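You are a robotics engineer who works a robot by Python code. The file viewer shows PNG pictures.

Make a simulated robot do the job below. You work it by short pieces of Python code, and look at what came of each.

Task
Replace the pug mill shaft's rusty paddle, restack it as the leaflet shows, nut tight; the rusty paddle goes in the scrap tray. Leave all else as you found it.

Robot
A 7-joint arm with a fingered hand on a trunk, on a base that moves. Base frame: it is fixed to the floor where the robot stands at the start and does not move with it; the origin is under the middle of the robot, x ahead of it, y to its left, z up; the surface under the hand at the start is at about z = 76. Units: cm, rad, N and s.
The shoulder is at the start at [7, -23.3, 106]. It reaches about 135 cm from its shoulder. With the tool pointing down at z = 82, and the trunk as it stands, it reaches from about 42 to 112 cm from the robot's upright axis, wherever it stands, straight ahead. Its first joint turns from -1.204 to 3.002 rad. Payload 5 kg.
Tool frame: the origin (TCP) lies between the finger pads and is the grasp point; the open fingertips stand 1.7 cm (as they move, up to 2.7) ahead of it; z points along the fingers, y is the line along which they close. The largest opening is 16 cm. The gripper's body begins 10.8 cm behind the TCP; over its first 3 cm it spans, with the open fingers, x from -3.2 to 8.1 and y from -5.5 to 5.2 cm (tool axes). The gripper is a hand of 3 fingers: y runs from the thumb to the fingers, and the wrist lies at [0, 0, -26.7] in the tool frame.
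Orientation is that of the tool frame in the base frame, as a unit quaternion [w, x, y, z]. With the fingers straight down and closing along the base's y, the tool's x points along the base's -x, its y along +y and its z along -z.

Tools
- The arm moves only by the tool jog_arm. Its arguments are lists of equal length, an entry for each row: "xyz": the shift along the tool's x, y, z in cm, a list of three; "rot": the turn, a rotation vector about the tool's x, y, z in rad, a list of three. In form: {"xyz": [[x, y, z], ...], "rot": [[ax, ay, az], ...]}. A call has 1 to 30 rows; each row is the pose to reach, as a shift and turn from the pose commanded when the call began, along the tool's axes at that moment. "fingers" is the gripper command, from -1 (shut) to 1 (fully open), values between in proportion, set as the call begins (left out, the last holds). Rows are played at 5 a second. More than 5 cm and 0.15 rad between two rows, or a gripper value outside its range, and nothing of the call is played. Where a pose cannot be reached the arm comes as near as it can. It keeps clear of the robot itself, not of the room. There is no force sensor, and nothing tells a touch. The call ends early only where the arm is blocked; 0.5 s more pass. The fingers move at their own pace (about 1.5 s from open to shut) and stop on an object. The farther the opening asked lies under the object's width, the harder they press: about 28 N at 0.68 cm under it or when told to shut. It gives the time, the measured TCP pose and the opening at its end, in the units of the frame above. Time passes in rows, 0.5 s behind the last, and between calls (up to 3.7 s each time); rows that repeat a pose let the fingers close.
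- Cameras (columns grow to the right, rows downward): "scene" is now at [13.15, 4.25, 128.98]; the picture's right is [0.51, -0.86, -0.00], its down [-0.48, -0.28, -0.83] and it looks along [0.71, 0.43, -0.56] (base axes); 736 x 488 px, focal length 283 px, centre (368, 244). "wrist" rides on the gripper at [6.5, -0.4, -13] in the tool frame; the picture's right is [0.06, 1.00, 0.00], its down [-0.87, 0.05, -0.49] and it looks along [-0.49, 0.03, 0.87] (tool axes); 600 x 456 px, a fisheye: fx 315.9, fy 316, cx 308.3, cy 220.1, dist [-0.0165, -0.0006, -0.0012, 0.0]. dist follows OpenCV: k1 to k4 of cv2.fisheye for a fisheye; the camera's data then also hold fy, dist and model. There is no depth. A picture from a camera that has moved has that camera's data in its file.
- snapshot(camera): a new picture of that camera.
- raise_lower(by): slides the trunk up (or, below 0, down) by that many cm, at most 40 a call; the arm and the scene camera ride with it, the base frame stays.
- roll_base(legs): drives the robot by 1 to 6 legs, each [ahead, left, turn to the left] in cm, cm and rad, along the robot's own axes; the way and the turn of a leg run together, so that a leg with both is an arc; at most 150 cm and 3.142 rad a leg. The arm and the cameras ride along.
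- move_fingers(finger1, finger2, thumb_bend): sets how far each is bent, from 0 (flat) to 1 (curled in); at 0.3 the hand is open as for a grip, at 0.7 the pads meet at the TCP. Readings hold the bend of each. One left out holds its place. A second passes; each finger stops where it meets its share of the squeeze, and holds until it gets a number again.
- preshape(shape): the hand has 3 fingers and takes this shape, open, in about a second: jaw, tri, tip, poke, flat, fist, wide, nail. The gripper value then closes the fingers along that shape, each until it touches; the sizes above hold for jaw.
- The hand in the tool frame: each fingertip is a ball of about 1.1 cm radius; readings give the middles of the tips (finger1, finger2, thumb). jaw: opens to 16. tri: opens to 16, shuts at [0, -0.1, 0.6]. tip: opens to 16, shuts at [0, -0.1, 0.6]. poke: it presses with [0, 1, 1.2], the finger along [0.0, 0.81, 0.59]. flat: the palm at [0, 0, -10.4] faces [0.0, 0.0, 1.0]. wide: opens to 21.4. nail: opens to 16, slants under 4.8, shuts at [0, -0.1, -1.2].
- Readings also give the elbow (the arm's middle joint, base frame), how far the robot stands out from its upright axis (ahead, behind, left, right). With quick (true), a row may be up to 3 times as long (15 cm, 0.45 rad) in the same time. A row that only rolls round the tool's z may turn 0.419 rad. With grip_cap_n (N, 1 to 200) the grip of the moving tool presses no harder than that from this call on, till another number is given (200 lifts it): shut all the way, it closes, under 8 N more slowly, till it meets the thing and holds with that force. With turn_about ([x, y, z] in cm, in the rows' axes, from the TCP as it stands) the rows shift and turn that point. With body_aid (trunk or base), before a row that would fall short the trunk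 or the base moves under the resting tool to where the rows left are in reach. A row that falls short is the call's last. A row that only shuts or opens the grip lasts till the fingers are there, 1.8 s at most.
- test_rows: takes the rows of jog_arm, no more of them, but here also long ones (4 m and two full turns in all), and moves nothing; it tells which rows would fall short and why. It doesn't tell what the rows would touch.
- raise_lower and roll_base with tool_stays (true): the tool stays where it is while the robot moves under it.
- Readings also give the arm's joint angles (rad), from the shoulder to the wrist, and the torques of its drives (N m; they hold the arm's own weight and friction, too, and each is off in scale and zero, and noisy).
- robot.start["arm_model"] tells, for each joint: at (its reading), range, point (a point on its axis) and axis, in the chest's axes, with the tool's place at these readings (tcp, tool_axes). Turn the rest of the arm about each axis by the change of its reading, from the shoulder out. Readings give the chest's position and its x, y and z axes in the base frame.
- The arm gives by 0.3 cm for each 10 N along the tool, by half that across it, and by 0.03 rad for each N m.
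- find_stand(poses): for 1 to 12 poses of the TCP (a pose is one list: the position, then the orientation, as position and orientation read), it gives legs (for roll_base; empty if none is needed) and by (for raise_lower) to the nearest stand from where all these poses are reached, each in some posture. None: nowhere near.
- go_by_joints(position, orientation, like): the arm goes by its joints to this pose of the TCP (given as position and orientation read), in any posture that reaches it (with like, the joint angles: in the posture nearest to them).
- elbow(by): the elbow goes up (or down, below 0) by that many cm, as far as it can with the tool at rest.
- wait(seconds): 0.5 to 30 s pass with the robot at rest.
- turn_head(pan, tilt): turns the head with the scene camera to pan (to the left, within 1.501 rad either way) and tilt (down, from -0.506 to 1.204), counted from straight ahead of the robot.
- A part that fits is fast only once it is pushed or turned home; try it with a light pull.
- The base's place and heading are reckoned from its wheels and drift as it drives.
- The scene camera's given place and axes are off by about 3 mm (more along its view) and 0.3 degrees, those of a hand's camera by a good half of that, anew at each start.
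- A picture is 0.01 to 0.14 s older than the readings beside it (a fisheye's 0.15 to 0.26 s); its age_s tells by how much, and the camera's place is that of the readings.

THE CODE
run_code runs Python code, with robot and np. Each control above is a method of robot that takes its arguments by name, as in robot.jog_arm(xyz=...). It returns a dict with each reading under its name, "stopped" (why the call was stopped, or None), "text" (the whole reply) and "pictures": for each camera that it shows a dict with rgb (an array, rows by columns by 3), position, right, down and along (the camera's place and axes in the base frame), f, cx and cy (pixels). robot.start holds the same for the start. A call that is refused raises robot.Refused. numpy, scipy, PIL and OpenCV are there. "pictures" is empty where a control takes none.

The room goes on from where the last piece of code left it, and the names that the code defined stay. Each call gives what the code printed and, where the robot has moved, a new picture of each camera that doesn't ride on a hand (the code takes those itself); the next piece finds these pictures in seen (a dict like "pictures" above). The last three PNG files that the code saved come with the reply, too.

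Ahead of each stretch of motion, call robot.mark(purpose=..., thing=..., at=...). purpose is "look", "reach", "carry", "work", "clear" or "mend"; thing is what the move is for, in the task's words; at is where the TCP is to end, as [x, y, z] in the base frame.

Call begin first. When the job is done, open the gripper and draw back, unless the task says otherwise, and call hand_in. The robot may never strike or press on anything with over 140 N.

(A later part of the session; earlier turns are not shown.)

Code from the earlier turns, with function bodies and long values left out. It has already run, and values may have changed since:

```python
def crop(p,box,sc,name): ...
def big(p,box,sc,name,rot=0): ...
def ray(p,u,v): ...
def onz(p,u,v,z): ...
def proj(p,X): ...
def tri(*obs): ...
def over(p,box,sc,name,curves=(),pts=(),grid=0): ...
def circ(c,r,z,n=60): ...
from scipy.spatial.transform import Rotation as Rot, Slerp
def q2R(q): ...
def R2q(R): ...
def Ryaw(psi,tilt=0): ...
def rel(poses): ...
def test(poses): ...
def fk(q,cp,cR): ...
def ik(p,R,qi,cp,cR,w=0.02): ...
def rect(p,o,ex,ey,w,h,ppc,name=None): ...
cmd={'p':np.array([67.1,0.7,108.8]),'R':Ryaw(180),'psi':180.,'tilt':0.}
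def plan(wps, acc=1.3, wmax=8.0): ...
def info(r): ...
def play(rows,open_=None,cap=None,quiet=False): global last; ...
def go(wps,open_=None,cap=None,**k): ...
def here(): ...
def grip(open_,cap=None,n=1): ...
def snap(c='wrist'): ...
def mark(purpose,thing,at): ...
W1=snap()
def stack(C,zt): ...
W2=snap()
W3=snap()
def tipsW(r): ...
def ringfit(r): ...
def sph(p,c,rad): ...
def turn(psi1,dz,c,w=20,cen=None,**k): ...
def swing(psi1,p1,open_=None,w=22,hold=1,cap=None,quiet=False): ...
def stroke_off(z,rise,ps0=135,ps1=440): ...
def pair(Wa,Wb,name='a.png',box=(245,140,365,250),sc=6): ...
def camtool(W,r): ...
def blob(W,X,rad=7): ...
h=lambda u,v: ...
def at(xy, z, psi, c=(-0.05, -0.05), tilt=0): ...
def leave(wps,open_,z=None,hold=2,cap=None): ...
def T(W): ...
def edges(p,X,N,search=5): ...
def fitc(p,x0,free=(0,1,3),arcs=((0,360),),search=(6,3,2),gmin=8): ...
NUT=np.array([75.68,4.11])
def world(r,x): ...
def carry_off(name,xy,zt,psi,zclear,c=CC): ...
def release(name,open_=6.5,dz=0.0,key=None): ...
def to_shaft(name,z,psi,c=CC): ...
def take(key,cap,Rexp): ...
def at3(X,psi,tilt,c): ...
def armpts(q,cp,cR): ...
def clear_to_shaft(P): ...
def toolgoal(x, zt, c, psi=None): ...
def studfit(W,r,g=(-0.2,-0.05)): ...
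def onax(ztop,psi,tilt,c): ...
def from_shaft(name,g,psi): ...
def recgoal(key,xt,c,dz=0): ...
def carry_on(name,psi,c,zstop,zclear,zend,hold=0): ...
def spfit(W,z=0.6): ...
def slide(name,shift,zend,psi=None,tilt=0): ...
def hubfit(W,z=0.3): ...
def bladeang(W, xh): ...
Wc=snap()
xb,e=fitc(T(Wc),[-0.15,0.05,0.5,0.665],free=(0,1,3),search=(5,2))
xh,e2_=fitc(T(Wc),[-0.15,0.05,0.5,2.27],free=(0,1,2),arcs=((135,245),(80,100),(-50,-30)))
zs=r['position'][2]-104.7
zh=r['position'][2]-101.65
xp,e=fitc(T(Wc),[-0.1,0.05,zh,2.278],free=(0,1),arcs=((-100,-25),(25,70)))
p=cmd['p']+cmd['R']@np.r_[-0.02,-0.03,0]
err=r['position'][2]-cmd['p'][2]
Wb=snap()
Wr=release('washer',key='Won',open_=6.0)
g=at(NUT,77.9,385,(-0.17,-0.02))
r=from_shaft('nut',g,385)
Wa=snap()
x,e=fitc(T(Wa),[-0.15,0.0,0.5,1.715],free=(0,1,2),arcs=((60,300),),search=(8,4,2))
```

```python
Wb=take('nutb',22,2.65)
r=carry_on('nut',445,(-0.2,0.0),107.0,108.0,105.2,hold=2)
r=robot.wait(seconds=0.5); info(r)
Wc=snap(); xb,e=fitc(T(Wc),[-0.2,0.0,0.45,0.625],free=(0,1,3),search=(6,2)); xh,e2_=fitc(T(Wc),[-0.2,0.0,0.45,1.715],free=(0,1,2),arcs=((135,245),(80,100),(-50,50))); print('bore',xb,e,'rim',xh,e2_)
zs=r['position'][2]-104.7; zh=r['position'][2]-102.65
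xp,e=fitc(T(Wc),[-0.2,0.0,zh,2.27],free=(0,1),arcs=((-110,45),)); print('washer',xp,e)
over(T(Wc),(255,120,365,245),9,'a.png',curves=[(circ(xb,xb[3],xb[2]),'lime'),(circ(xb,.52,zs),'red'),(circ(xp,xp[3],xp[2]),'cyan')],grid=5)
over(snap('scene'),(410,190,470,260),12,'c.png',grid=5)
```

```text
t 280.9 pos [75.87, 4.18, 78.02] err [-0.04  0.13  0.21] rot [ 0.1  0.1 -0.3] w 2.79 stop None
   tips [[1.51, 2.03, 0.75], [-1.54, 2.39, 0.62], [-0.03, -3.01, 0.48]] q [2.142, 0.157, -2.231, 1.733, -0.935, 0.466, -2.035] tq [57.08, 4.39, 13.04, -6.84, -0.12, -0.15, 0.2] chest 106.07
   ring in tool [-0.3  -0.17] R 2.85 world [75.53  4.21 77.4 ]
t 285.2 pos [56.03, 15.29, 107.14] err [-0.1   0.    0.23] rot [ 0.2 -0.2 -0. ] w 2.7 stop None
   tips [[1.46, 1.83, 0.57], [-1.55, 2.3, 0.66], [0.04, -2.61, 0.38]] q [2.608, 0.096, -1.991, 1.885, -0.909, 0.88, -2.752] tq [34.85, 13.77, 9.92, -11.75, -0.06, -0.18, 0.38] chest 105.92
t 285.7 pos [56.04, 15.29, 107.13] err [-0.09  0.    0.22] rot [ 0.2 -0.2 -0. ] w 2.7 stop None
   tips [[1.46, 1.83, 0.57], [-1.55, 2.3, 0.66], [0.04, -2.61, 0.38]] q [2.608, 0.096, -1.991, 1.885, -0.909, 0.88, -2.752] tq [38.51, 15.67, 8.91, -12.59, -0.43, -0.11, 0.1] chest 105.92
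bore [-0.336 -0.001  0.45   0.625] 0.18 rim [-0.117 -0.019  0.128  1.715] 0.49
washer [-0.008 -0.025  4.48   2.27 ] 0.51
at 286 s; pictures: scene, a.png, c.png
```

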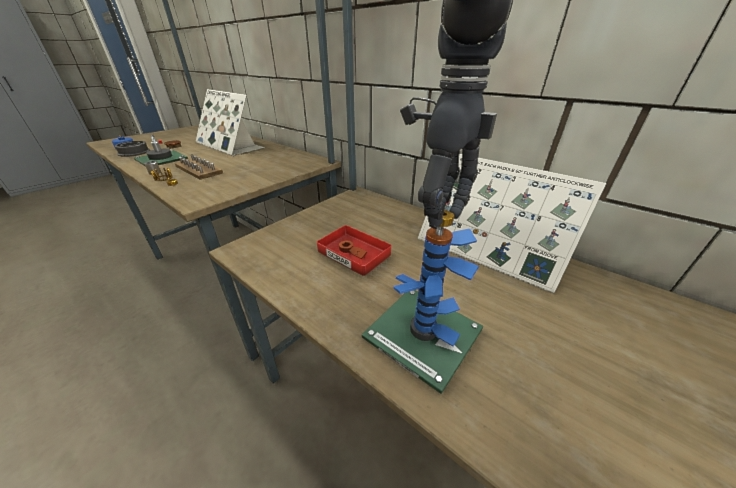

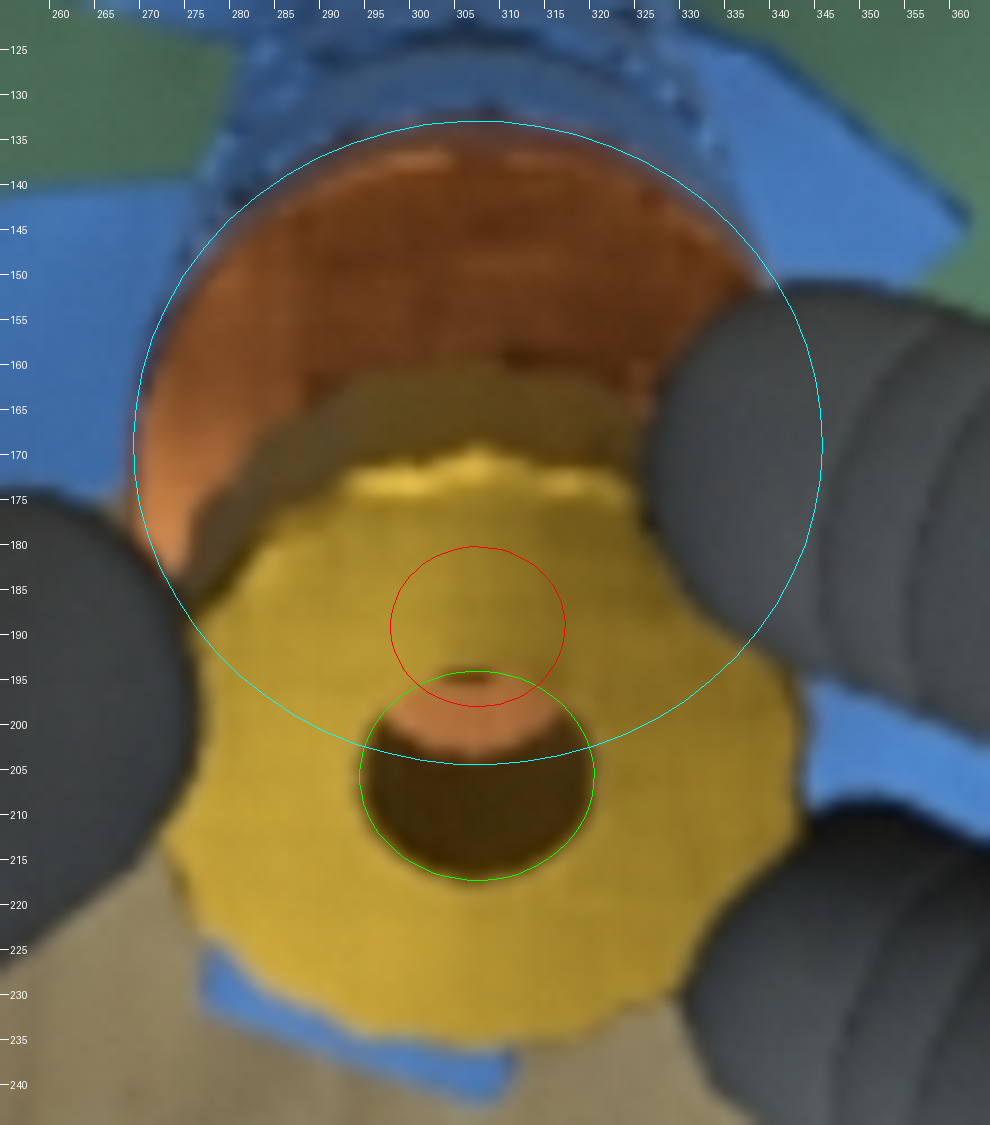

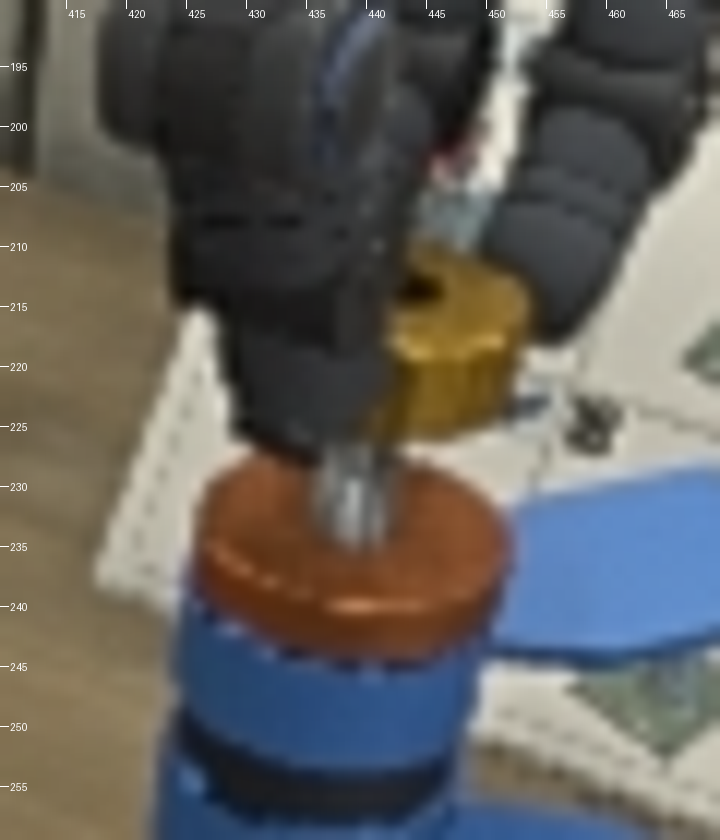

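```python
p=cmd['p']+cmd['R']@np.r_[0.13,-0.02,0]; mark('work','nut',[p[0],p[1],105.3])
r=go([([p[0],p[1],106.7],445,0,0.1,0.3),([p[0],p[1],105.75],445,0,0,0.35)])
Wa=snap(); err=r['position'][2]-cmd['p'][2]
if err<0.42:
    r=go([([p[0],p[1],105.0],445,0,0,0.35)])
Wb=snap(); pair(Wa,Wb,box=(245,130,365,250),sc=6)
```

```text
t 286.8 pos [56.06, 15.67, 106.03] err [-0.06  0.25  0.28] rot [ 0.2 -0.1 -0. ] w 2.7 stop None
   tips [[1.46, 1.83, 0.57], [-1.55, 2.3, 0.66], [0.04, -2.61, 0.38]] q [2.594, 0.093, -1.991, 1.894, -0.902, 0.86, -2.742] tq [39.48, 16.25, 11.39, -11.94, -0.01, -0.51, 0.26] chest 105.92
t 287.7 pos [56.09, 15.63, 105.36] err [-0.03  0.21  0.36] rot [ 0.2 -0.2 -0.1] w 2.7 stop None
   tips [[1.42, 1.7, 0.52], [-1.45, 2.14, 0.54], [0.04, -2.61, 0.38]] q [2.594, 0.089, -1.998, 1.901, -0.888, 0.85, -2.73] tq [34.78, 10.44, 8.68, -8.64, 0.26, -0.35, 0.25] chest 106.05
at 288 s; pictures: scene, a.png
```

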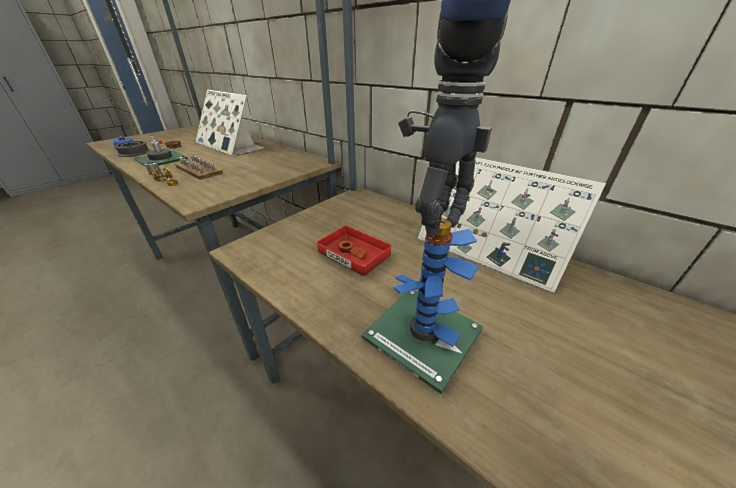

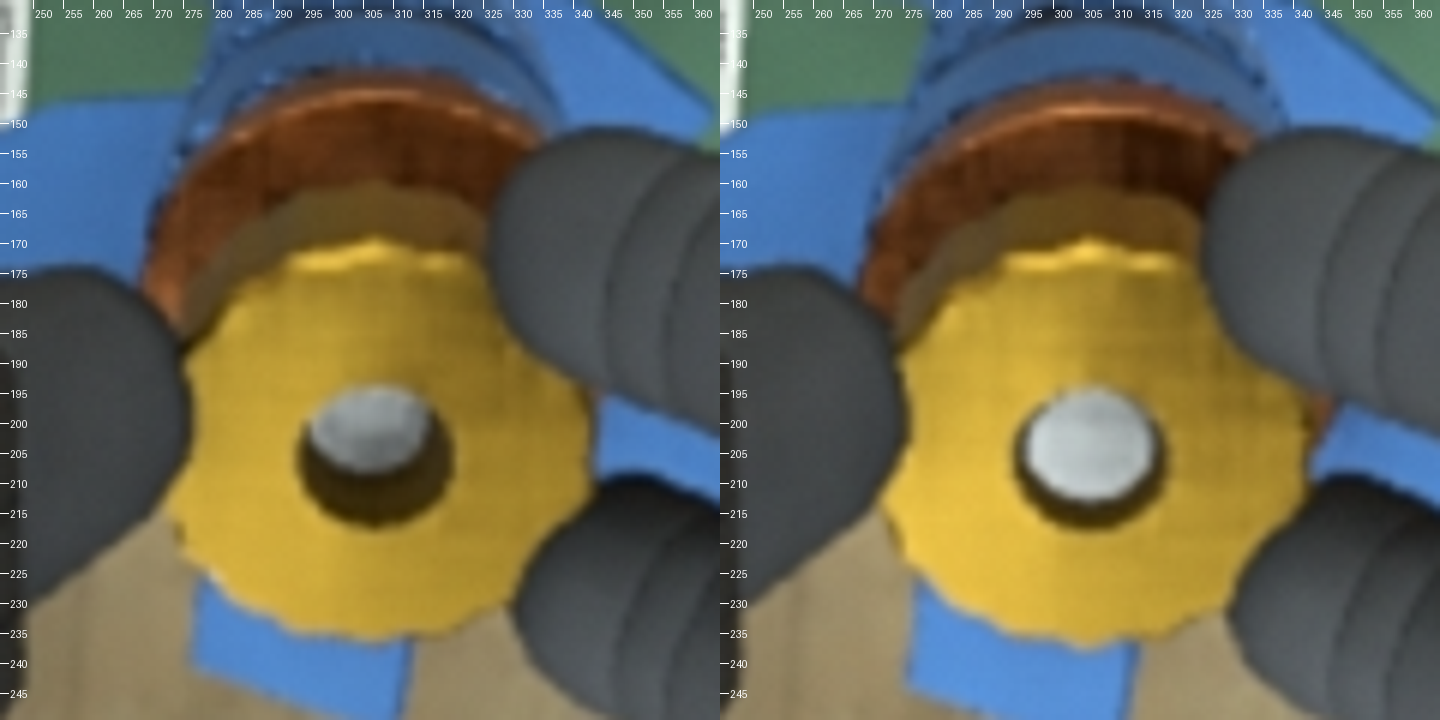

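```python
mark('work','nut',[56.05,15.2,104.9])
AXN=np.array([56.08,15.12])
r=turn(120,-0.25,[-0.22,-0.04],w=20,cen=AXN); ringfit(r)
Wc=snap(); pair(Wb,Wc,box=(245,130,365,250),sc=6)
```

```text
t 291.8 pos [55.9, 15.48, 105.29] err [-0.1   0.15  0.54] rot [ 0.  -0.2  0.5] w 2.71 stop None
   tips [[1.42, 1.7, 0.52], [-1.45, 2.14, 0.54], [0.05, -2.62, 0.32]] q [2.389, 0.14, -1.754, 1.873, -1.241, 0.749, 2.824] tq [39.68, 8.53, 8.31, -8.29, -0.91, -0.75, 0.09] chest 106.04
   ring in tool [-0.33 -0.12] R 2.53 world [ 55.96  15.14 104.83]
at 292 s; pictures: scene, a.png
```

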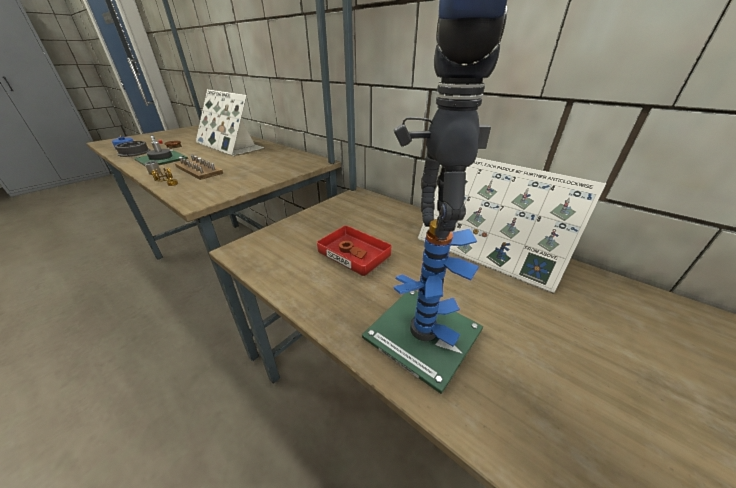

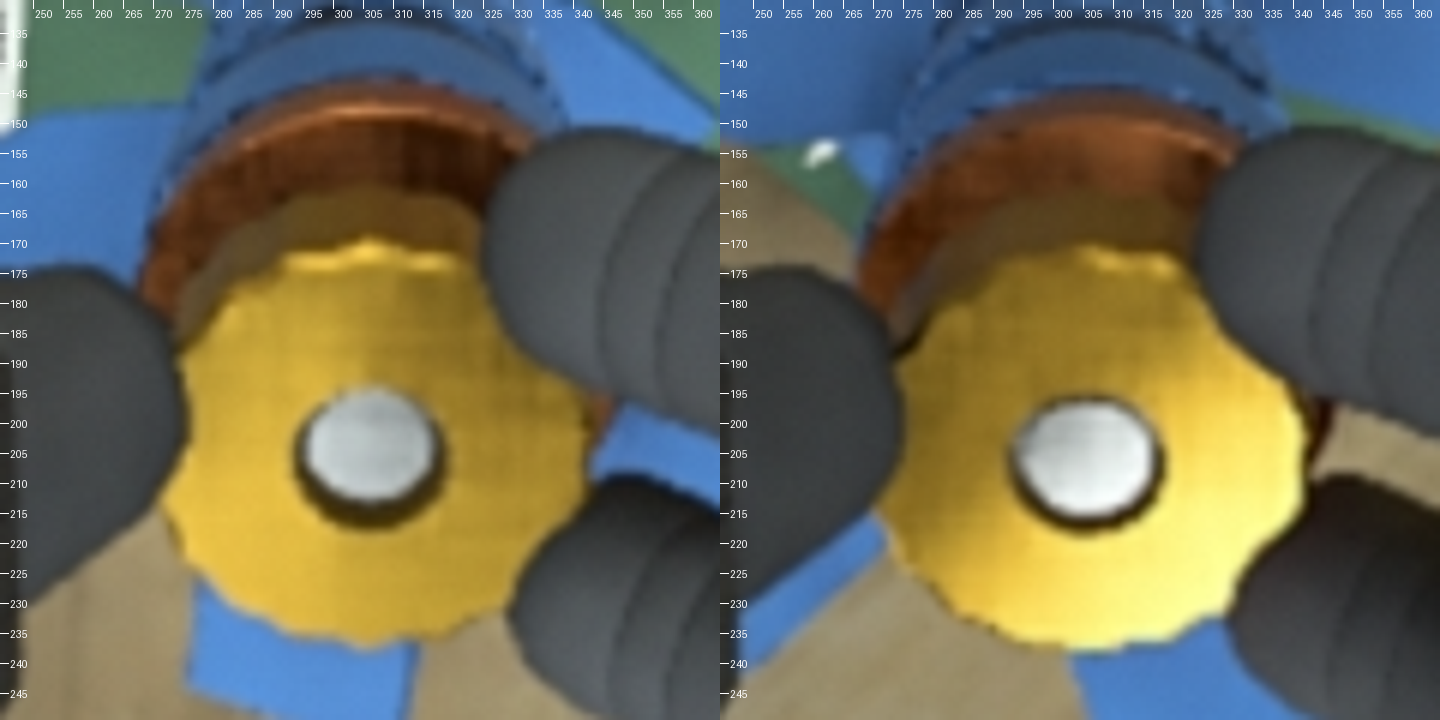

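```python
def stroke_on(z,dz,ps0=445,ps1=120,cap=200,w=22):
    c=np.array([-0.15,-0.05]); p=np.r_[AXN,z]-Ryaw(ps0)@np.r_[c,0]
    swing(ps0,p,open_=4.8,quiet=True,hold=2); r=grip(0,cap=cap); Wa=snap(); r=turn(ps1,dz,c,w=w); return Wa,snap()
Wa,Wb=stroke_on(104.62,-0.17); pair(Wa,Wb,box=(245,130,365,250),sc=6)
if abs(last['joint torques'][6]-0.2)<0.5:
    Wa,Wb=stroke_on(104.47,-0.17); pair(Wa,Wb,'b.png',box=(245,130,365,250),sc=6)
```

```text
t 298.6 pos [56.09, 15.43, 104.84] err [-0.05  0.16  0.22] rot [ 0.2 -0.   0.2] w 2.74 stop None
   tips [[1.52, 2.03, 0.6], [-1.56, 2.1, 0.62], [0.03, -2.68, 0.43]] q [2.819, -0.042, -2.307, 1.937, -0.356, 0.92, -2.531] tq [31.96, 20.81, 2.59, -13.12, -0.47, -0.31, 0.32] chest 105.97
t 302.7 pos [55.99, 15.36, 104.54] err [-0.06  0.09  0.09] rot [ 0.1 -0.2 -0. ] w 2.68 stop None
   tips [[1.52, 1.9, 0.59], [-1.49, 1.99, 0.54], [0.03, -2.68, 0.43]] q [2.363, 0.145, -1.73, 1.88, -1.267, 0.723, 2.834] tq [44.22, 12.31, 13.73, -9.63, -0.61, -0.33, 0.24] chest 105.77
t 310.0 pos [55.98, 15.33, 104.58] err [-0.16  0.06  0.11] rot [ 0.   0.2 -0. ] w 2.8 stop None
   tips [[1.45, 1.89, 0.52], [-1.5, 2.12, 0.58], [-0.01, -2.63, 0.39]] q [2.8, -0.031, -2.283, 1.934, -0.403, 0.918, -2.546] tq [31.73, 20.49, 5.06, -11.45, -0.25, -0.17, 0.17] chest 105.98
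t 314.1 pos [56.14, 15.26, 104.64] err [ 0.09 -0.01  0.34] rot [ 0.1 -0.1  0.1] w 2.7 stop None
   tips [[1.45, 1.77, 0.48], [-1.49, 1.96, 0.63], [-0.01, -2.63, 0.39]] q [2.393, 0.14, -1.772, 1.883, -1.215, 0.744, 2.843] tq [43.43, 10.54, 10.94, -8.93, -0.56, -0.47, 0.34] chest 105.98
at 314 s; pictures: scene, a.png, b.png
```

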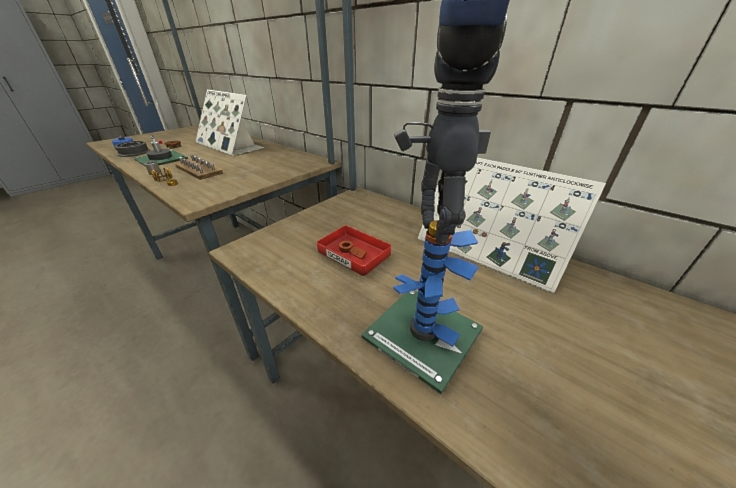

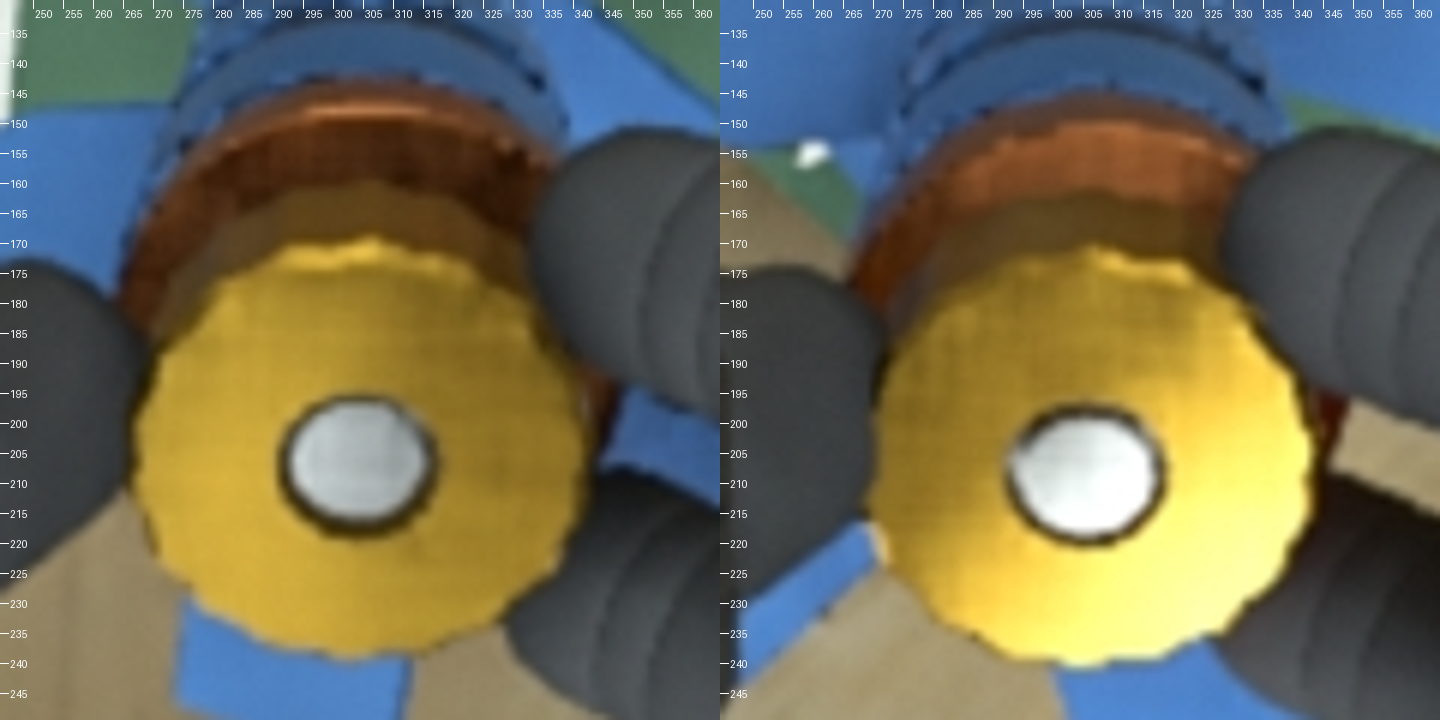

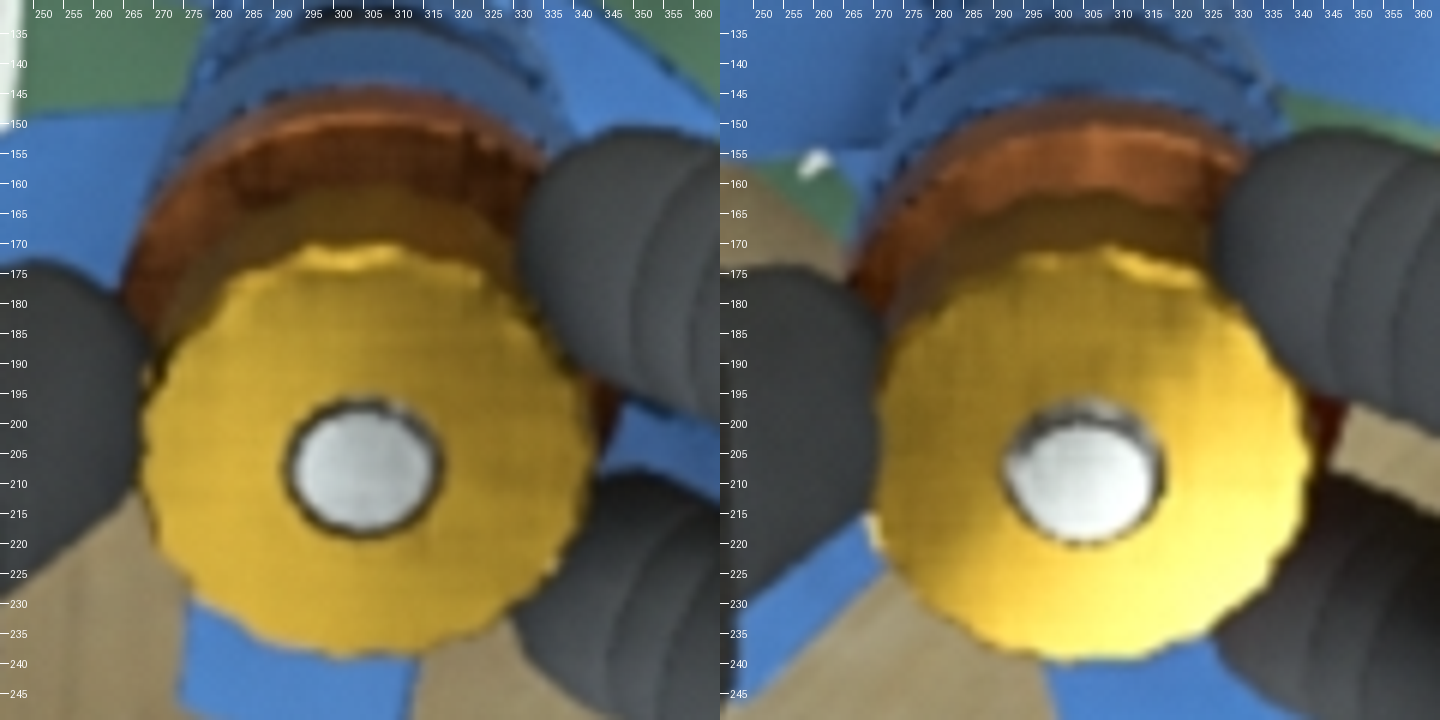

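```python
Wa,Wb=stroke_on(104.37,-0.12,w=20); pair(Wa,Wb,box=(245,130,365,250),sc=6)
pair(W3,Wb,'b.png',box=(275,180,335,235),sc=12)
```

```text
t 320.9 pos [56.07, 15.25, 104.58] err [-0.07 -0.02  0.21] rot [-0.2  0.  -0. ] w 2.63 stop None
   tips [[1.48, 2.11, 0.67], [-1.51, 2.2, 0.78], [-0.05, -2.97, 0.5]] q [2.827, -0.056, -2.323, 1.937, -0.33, 0.92, -2.517] tq [30.86, 21.41, 4.45, -13.16, -0.09, 0.08, 0.42] chest 105.98
t 325.2 pos [56.02, 15.37, 104.49] err [-0.03  0.1   0.24] rot [ 0.2 -0.4 -0. ] w 2.54 stop None
   tips [[1.46, 2.01, 0.5], [-1.38, 2.08, 0.75], [0.01, -2.75, 0.49]] q [2.365, 0.145, -1.737, 1.883, -1.257, 0.721, 2.836] tq [41.78, 12.19, 12.68, -9.25, -0.84, -0.45, -0.07] chest 105.89
at 325 s; pictures: scene, a.png, b.png
```

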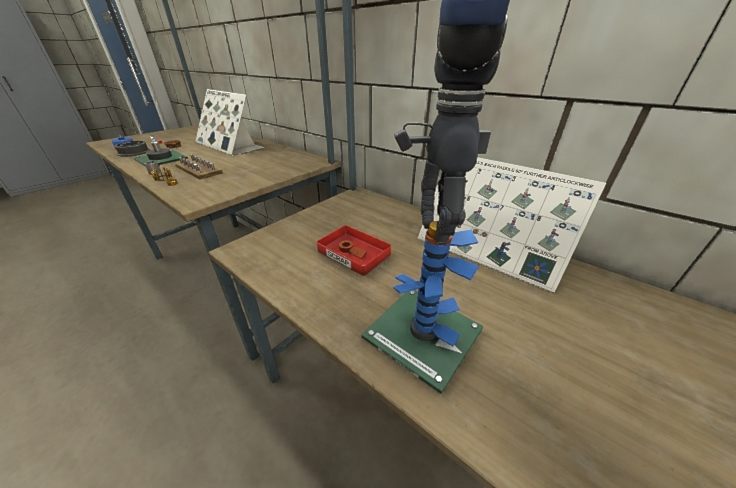

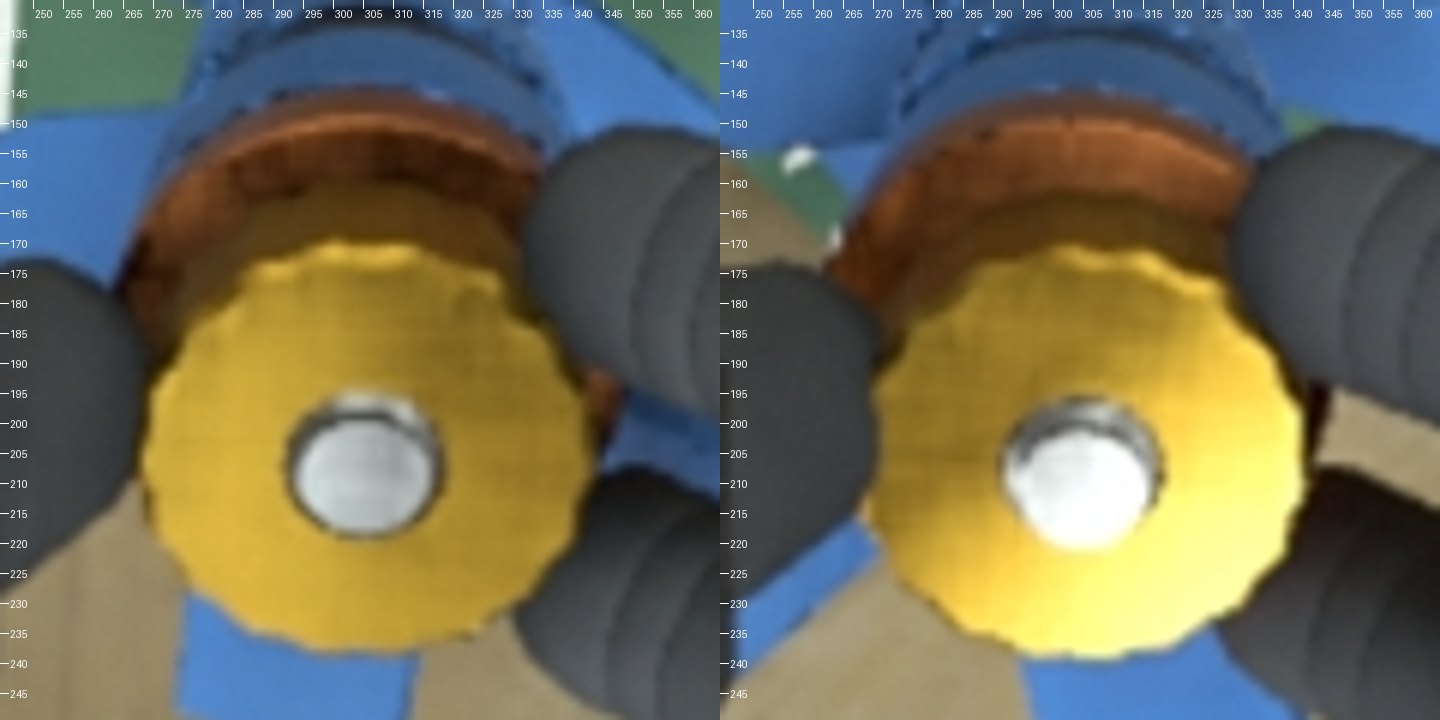

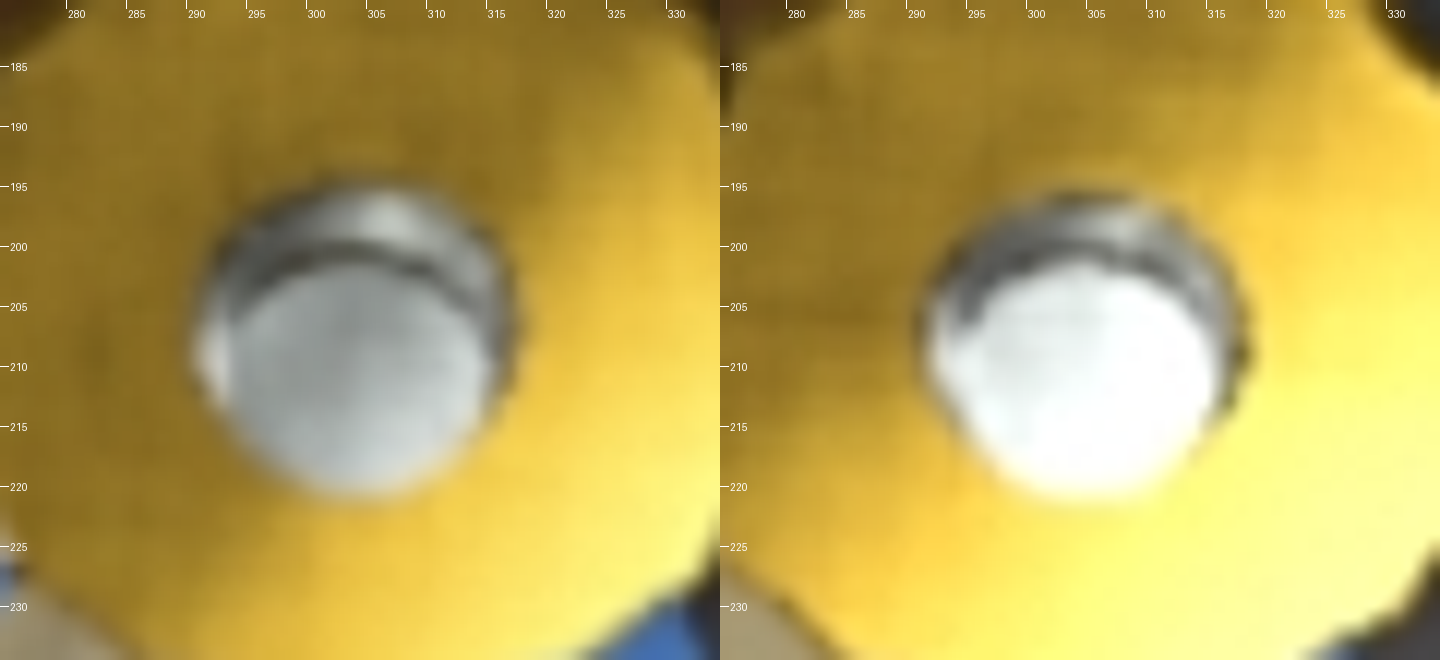

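```python
def knurl(W):
    x,e=fitc(T(W),[-0.25,-0.05,0.2,1.715],free=(0,1,3),arcs=((135,245),(-50,50),(85,95)),search=(6,3))
    a=np.radians(np.r_[np.arange(140,240,1.)]); N=np.stack([np.cos(a),np.sin(a),0*a],1)
    E,nn,g=edges(T(W),x[:3]+x[3]*N,N,2.5); d=((E-proj(T(W),x[:3]+x[3]*N))*nn).sum(1); d-=np.polyval(np.polyfit(a,d,2),a)
    out=[(n,abs(z:=(d*np.exp(-1j*n*a)).mean()),np.degrees(-np.angle(z))/n) for n in (16,18,20,24)]
    return [(n,round(float(m),2),round(float(ph),1)) for n,m,ph in out]
print(knurl(Wa),knurl(Wb))
c=np.array([-0.15,-0.05]); mark('work','nut',[56.05,15.2,104.4])
swing(440,np.r_[AXN,104.3]-Ryaw(440)@np.r_[c,0],open_=4.8,quiet=True,hold=2); r=grip(0,cap=200); Wa=snap(); print(knurl(Wa))
r=turn(310,-0.04,c,w=14); Wb=snap(); print(knurl(Wb)); pair(Wa,Wb,box=(245,130,365,250),sc=6)
```

```text
[(16, 0.09, 9.5), (18, 0.2, 7.5), (20, 0.16, 7.5), (24, 0.03, 1.2)] [(16, 0.14, 9.7), (18, 0.3, -8.6), (20, 0.17, -7.0), (24, 0.09, 6.3)]
t 331.9 pos [56.15, 15.34, 104.54] err [-0.01  0.08  0.24] rot [-0.1 -0.1  0. ] w 2.59 stop None
   tips [[1.46, 1.96, 0.7], [-1.5, 2.13, 0.73], [0.01, -2.82, 0.53]] q [2.787, -0.023, -2.267, 1.934, -0.431, 0.911, -2.47] tq [32.25, 17.31, 3.78, -12.55, -0.09, -0.05, 0.25] chest 105.97
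[(16, 0.02, -7.0), (18, 0.16, -10.0), (20, 0.19, -7.5), (24, 0.08, 0.8)]
t 334.8 pos [56.09, 15.04, 104.5] err [-0.05  0.07  0.24] rot [-0.4 -0.2  0.3] w 2.64 stop None
   tips [[1.45, 1.85, 0.61], [-1.5, 2.13, 0.73], [0.01, -2.74, 0.48]] q [2.473, 0.126, -1.868, 1.899, -1.093, 0.784, -0.443] tq [42.03, 11.32, 12.9, -9.5, 0.21, -0.08, 0.31] chest 105.9
[(16, 0.16, 8.4), (18, 0.23, 7.7), (20, 0.09, 7.3), (24, 0.07, -0.2)]
at 335 s; pictures: scene, a.png
```

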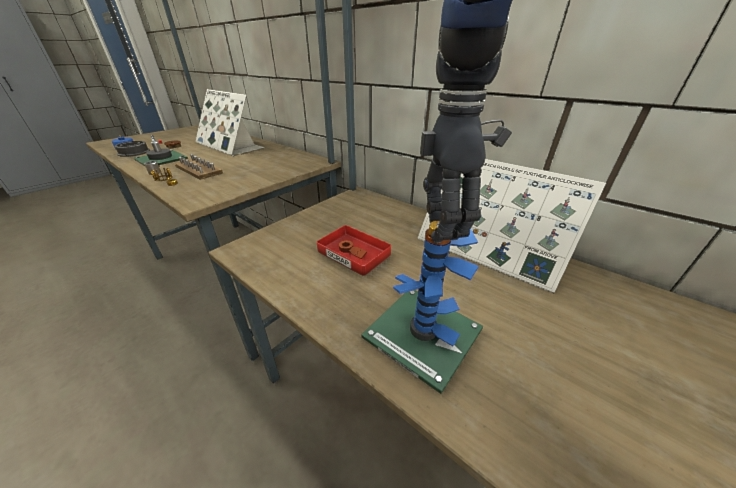

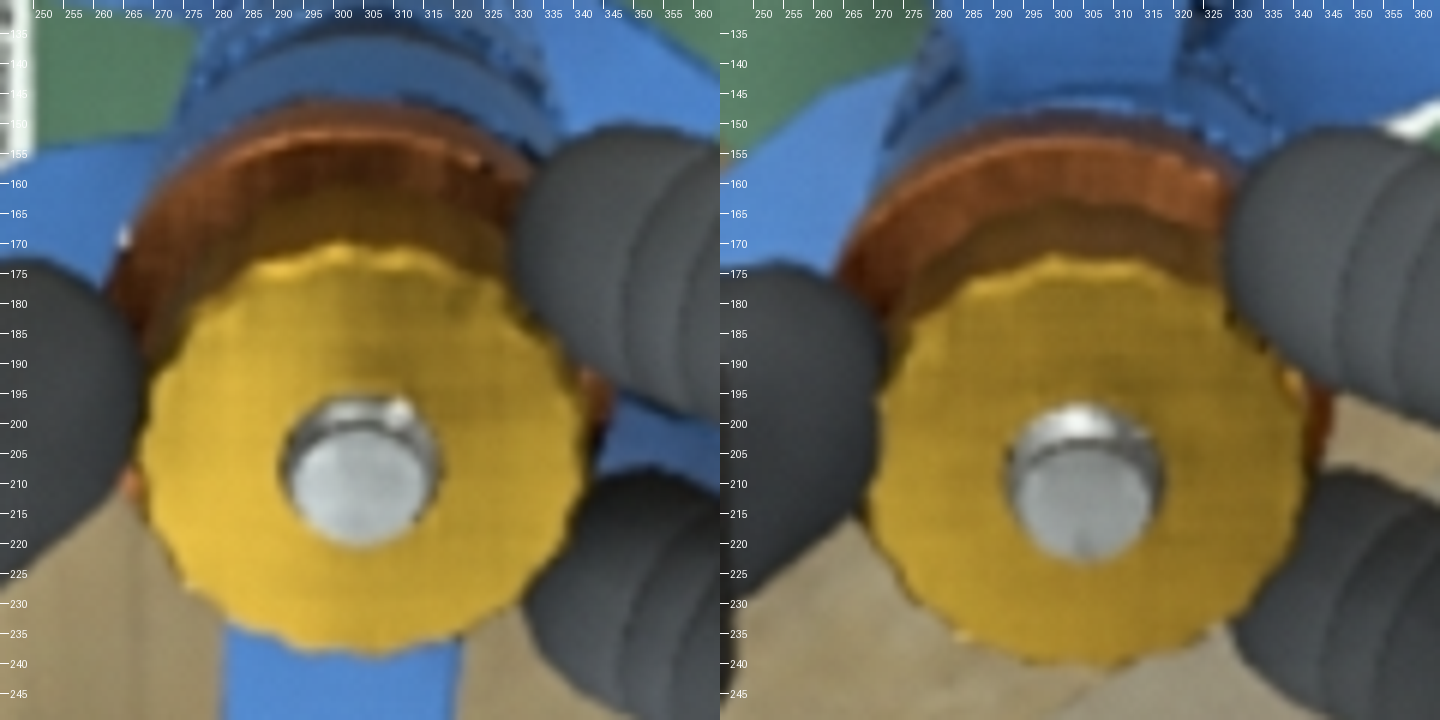

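```python
def yawerr(r): return np.degrees(Rot.from_matrix(q2R(r['orientation'])@cmd['R'].T).as_rotvec()[2])
Wprev=Wb
for ps in (260,210,160):
    r=turn(ps,-0.01,c,w=14); Wb=snap(); print(ps,'yaw',round(yawerr(r),2),'tq7',r['joint torques'][6],knurl(Wb)[1])
    if r['joint torques'][6]>0.55 or yawerr(r)>0.7: break
pair(Wprev,Wb,box=(245,130,365,250),sc=6)
```

```text
t 336.4 pos [55.8, 14.86, 104.38] err [-0.2  -0.12  0.13] rot [-0.5  0.3  0.8] w 2.62 stop None
   tips [[1.45, 1.87, 0.56], [-1.5, 2.13, 0.73], [0.06, -2.7, 0.39]] q [2.398, 0.14, -1.78, 1.887, -1.215, 0.752, 0.382] tq [43.74, 7.65, 16.59, -11.89, 1.8, -1.1, 0.69] chest 105.99
260 yaw 0.83 tq7 0.69 (18, 0.26, -0.5)
at 336 s; pictures: scene, a.png
```

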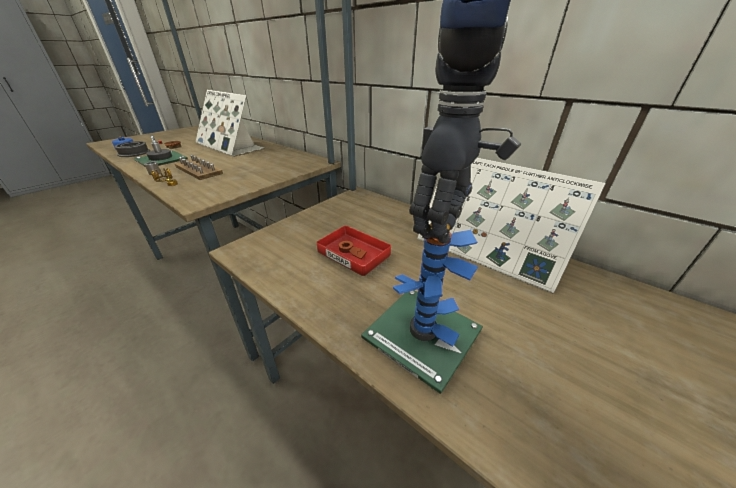

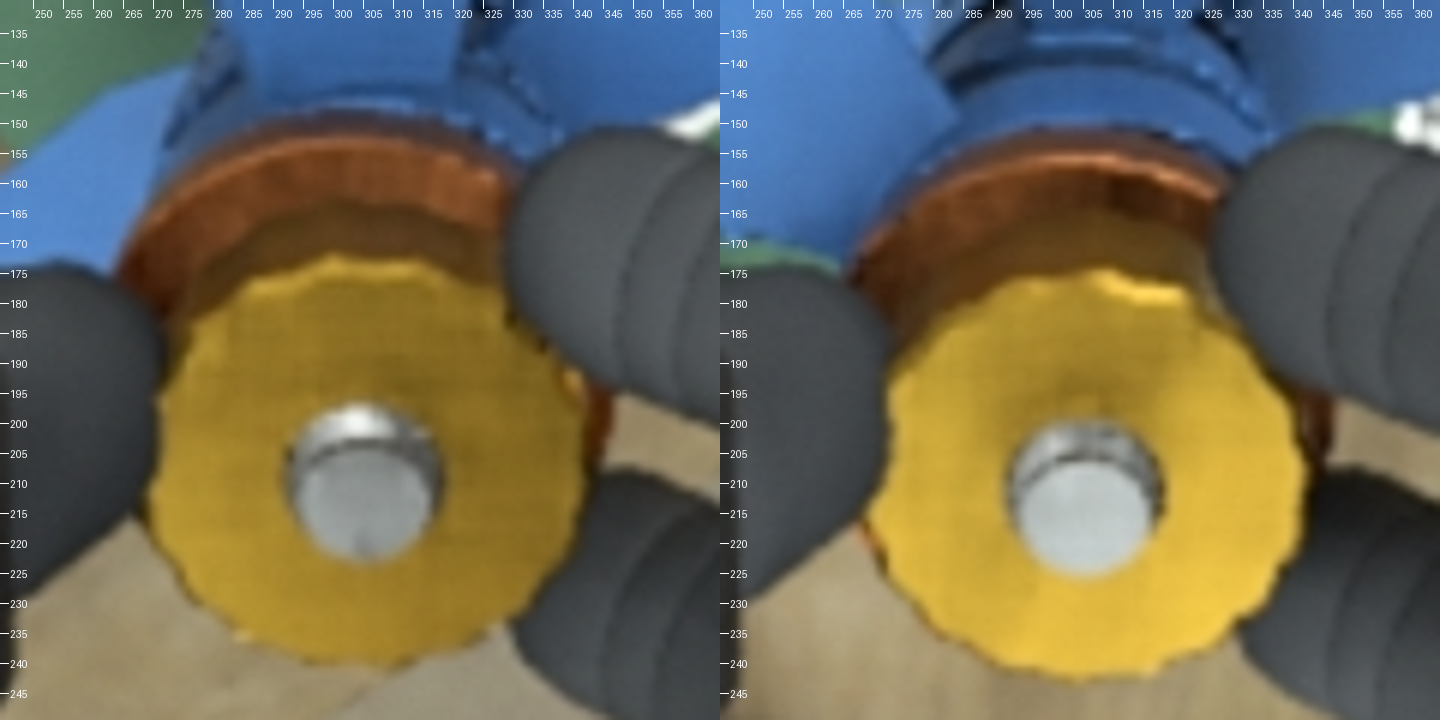

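```python
def wphase(W,psi): return round((psi-knurl(W)[1][2])%20,1)
print('at start',wphase(W2,116.2),wphase(W3,116.2),wphase(W1,130.2) if False else '', 'now',wphase(Wb,cmd['psi']+yawerr(r)))
Wprev=Wb
rows=[]; cen=cmd['p']+cmd['R']@np.r_[c,0]
for ps in np.linspace(260,230,9)[1:]: rows.append(np.r_[cen-Ryaw(ps)@np.r_[c,0],ps,0])
r=play(rows); Wb=snap(); print('yaw',round(yawerr(r),2),'tq7',r['joint torques'][6],knurl(Wb)[1],'world',wphase(Wb,cmd['psi']+yawerr(r)))
pair(Wprev,Wb,box=(245,130,365,250),sc=6)
```

```text
at start 10.9 11.6  now 1.3
t 338.4 pos [55.39, 14.59, 104.49] err [-0.56 -0.45  0.24] rot [-0.3  1.   1.2] w 2.65 stop None
   tips [[1.55, 1.42, 0.49], [-1.52, 2.4, 0.57], [-0.02, -2.55, 0.24]] q [2.398, 0.141, -1.78, 1.888, -1.213, 0.764, 0.899] tq [41.57, 6.67, 16.42, -17.04, 4.51, -4.97, 0.68] chest 105.91
yaw 1.18 tq7 0.68 (18, 0.13, -5.3) world 16.5
at 338 s; pictures: scene, a.png
```

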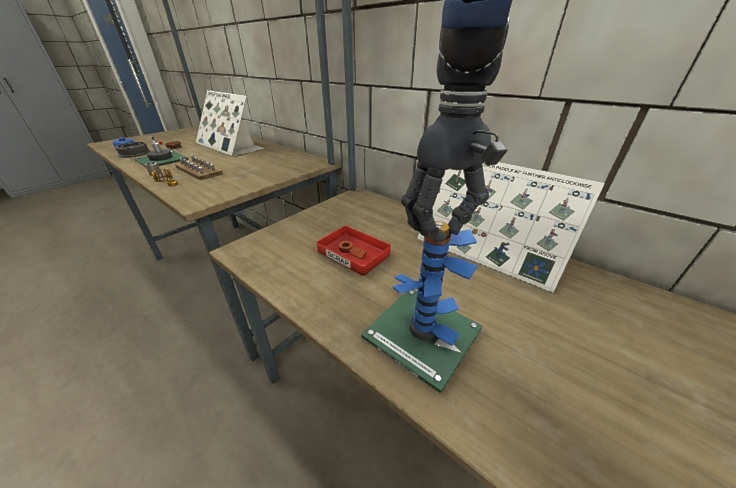

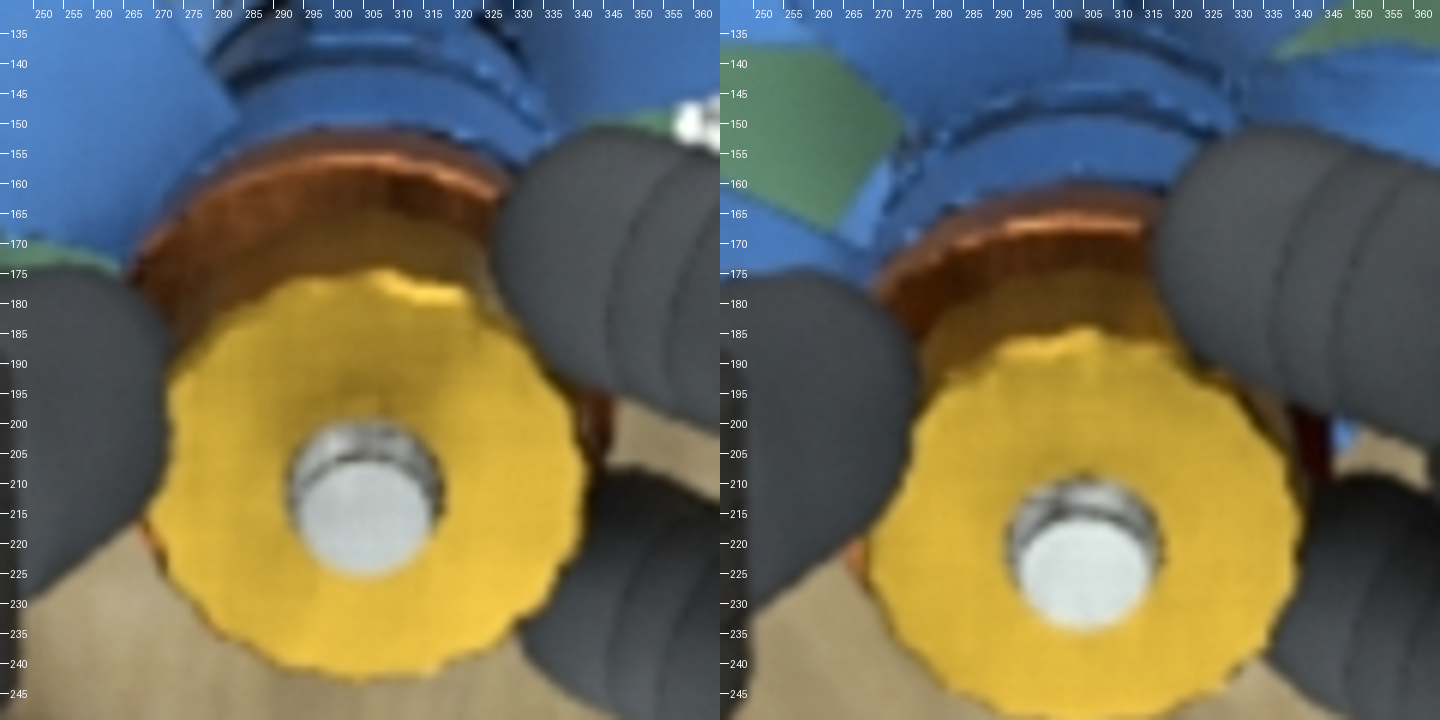

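```python
Wslip=Wb; psi_slip=cmd['psi']+yawerr(r); Wbite=Wprev
mark('clear','nut',cmd['p'])
r=grip(6.0); r=robot.wait(seconds=0.5); info(r)
Wo=snap(); psi_o=cmd['psi']+yawerr(r)
def knurl2(W,x0,arcs):
    x,e=fitc(T(W),x0,free=(0,1,3),arcs=arcs,search=(8,4,3))
    a=np.radians(np.concatenate([np.arange(u,v,1.) for u,v in arcs])); N=np.stack([np.cos(a),np.sin(a),0*a],1)
    E,nn,g=edges(T(W),x[:3]+x[3]*N,N,2.2); d=((E-proj(T(W),x[:3]+x[3]*N))*nn).sum(1)
    A=np.stack([np.cos(18*a),np.sin(18*a),a*0+1,np.cos(a),np.sin(a),np.cos(2*a),np.sin(2*a)],1); k=np.linalg.lstsq(A,d,rcond=None)[0]
    return x,round(np.hypot(k[0],k[1]),2),np.degrees(np.arctan2(k[1],k[0]))/18
for nm,W,ps,x0,arcs in (('start',W2,116.2,[-.25,0,0.15,1.715],((70,290),)),('start',W3,116.2,[-.25,-.1,0.2,1.715],((130,250),)),('bite',Wbite,260.8,[-.5,-.1,0.2,1.715],((140,250),)),('slip',Wslip,psi_slip,[-1.0,-.1,0.2,1.715],((130,250),)),('open',Wo,psi_o,[-.3,0,0.2,1.715],((70,290),))):
    x,m,ph=knurl2(W,x0,arcs); xs,e=fitc(T(W),[x[0],x[1],-0.45,0.52],free=(0,1),arcs=((90,270),),search=(5,2)); print(nm,x,m,'world phase',round((ps-ph)%20,1),'stud dx',round(xs[0]-x[0],3),e)
pair(W2,Wo,box=(245,135,365,255),sc=6)
```

```text
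t 340.1 pos [55.92, 15.1, 104.49] err [-0.03  0.06  0.24] rot [-0.2  0.1  0.2] w 5.99 stop None
   tips [[1.49, 4.09, 0.57], [-1.53, 4.09, 0.68], [0.02, -4.21, 0.51]] q [2.398, 0.143, -1.775, 1.89, -1.211, 0.745, 0.927] tq [43.2, 10.69, 13.45, -10.38, -0.35, 0.13, 0.28] chest 105.87
t 340.6 pos [55.9, 15.06, 104.49] err [-0.05  0.02  0.24] rot [-0.2  0.1  0.2] w 5.99 stop None
   tips [[1.49, 4.09, 0.57], [-1.53, 4.09, 0.68], [0.02, -4.21, 0.51]] q [2.398, 0.143, -1.775, 1.89, -1.211, 0.745, 0.927] tq [42.59, 10.61, 12.47, -9.72, -0.38, -0.25, 0.09] chest 105.87
start [-0.279 -0.025  0.15   1.795] 0.43 world phase 10.2 stud dx 0.07 0.24
start [-0.286 -0.176  0.2    1.751] 0.47 world phase 10.6 stud dx 0.156 0.26
bite [-0.519 -0.078  0.2    1.728] 0.53 world phase 0.7 stud dx 0.143 0.22
slip [-1.065 -0.07   0.2    1.686] 0.38 world phase 13.2 stud dx 0.203 0.33
open [-0.296 -0.053  0.2    1.714] 0.34 world phase 14.2 stud dx 0.144 0.24
at 341 s; pictures: scene, a.png
```

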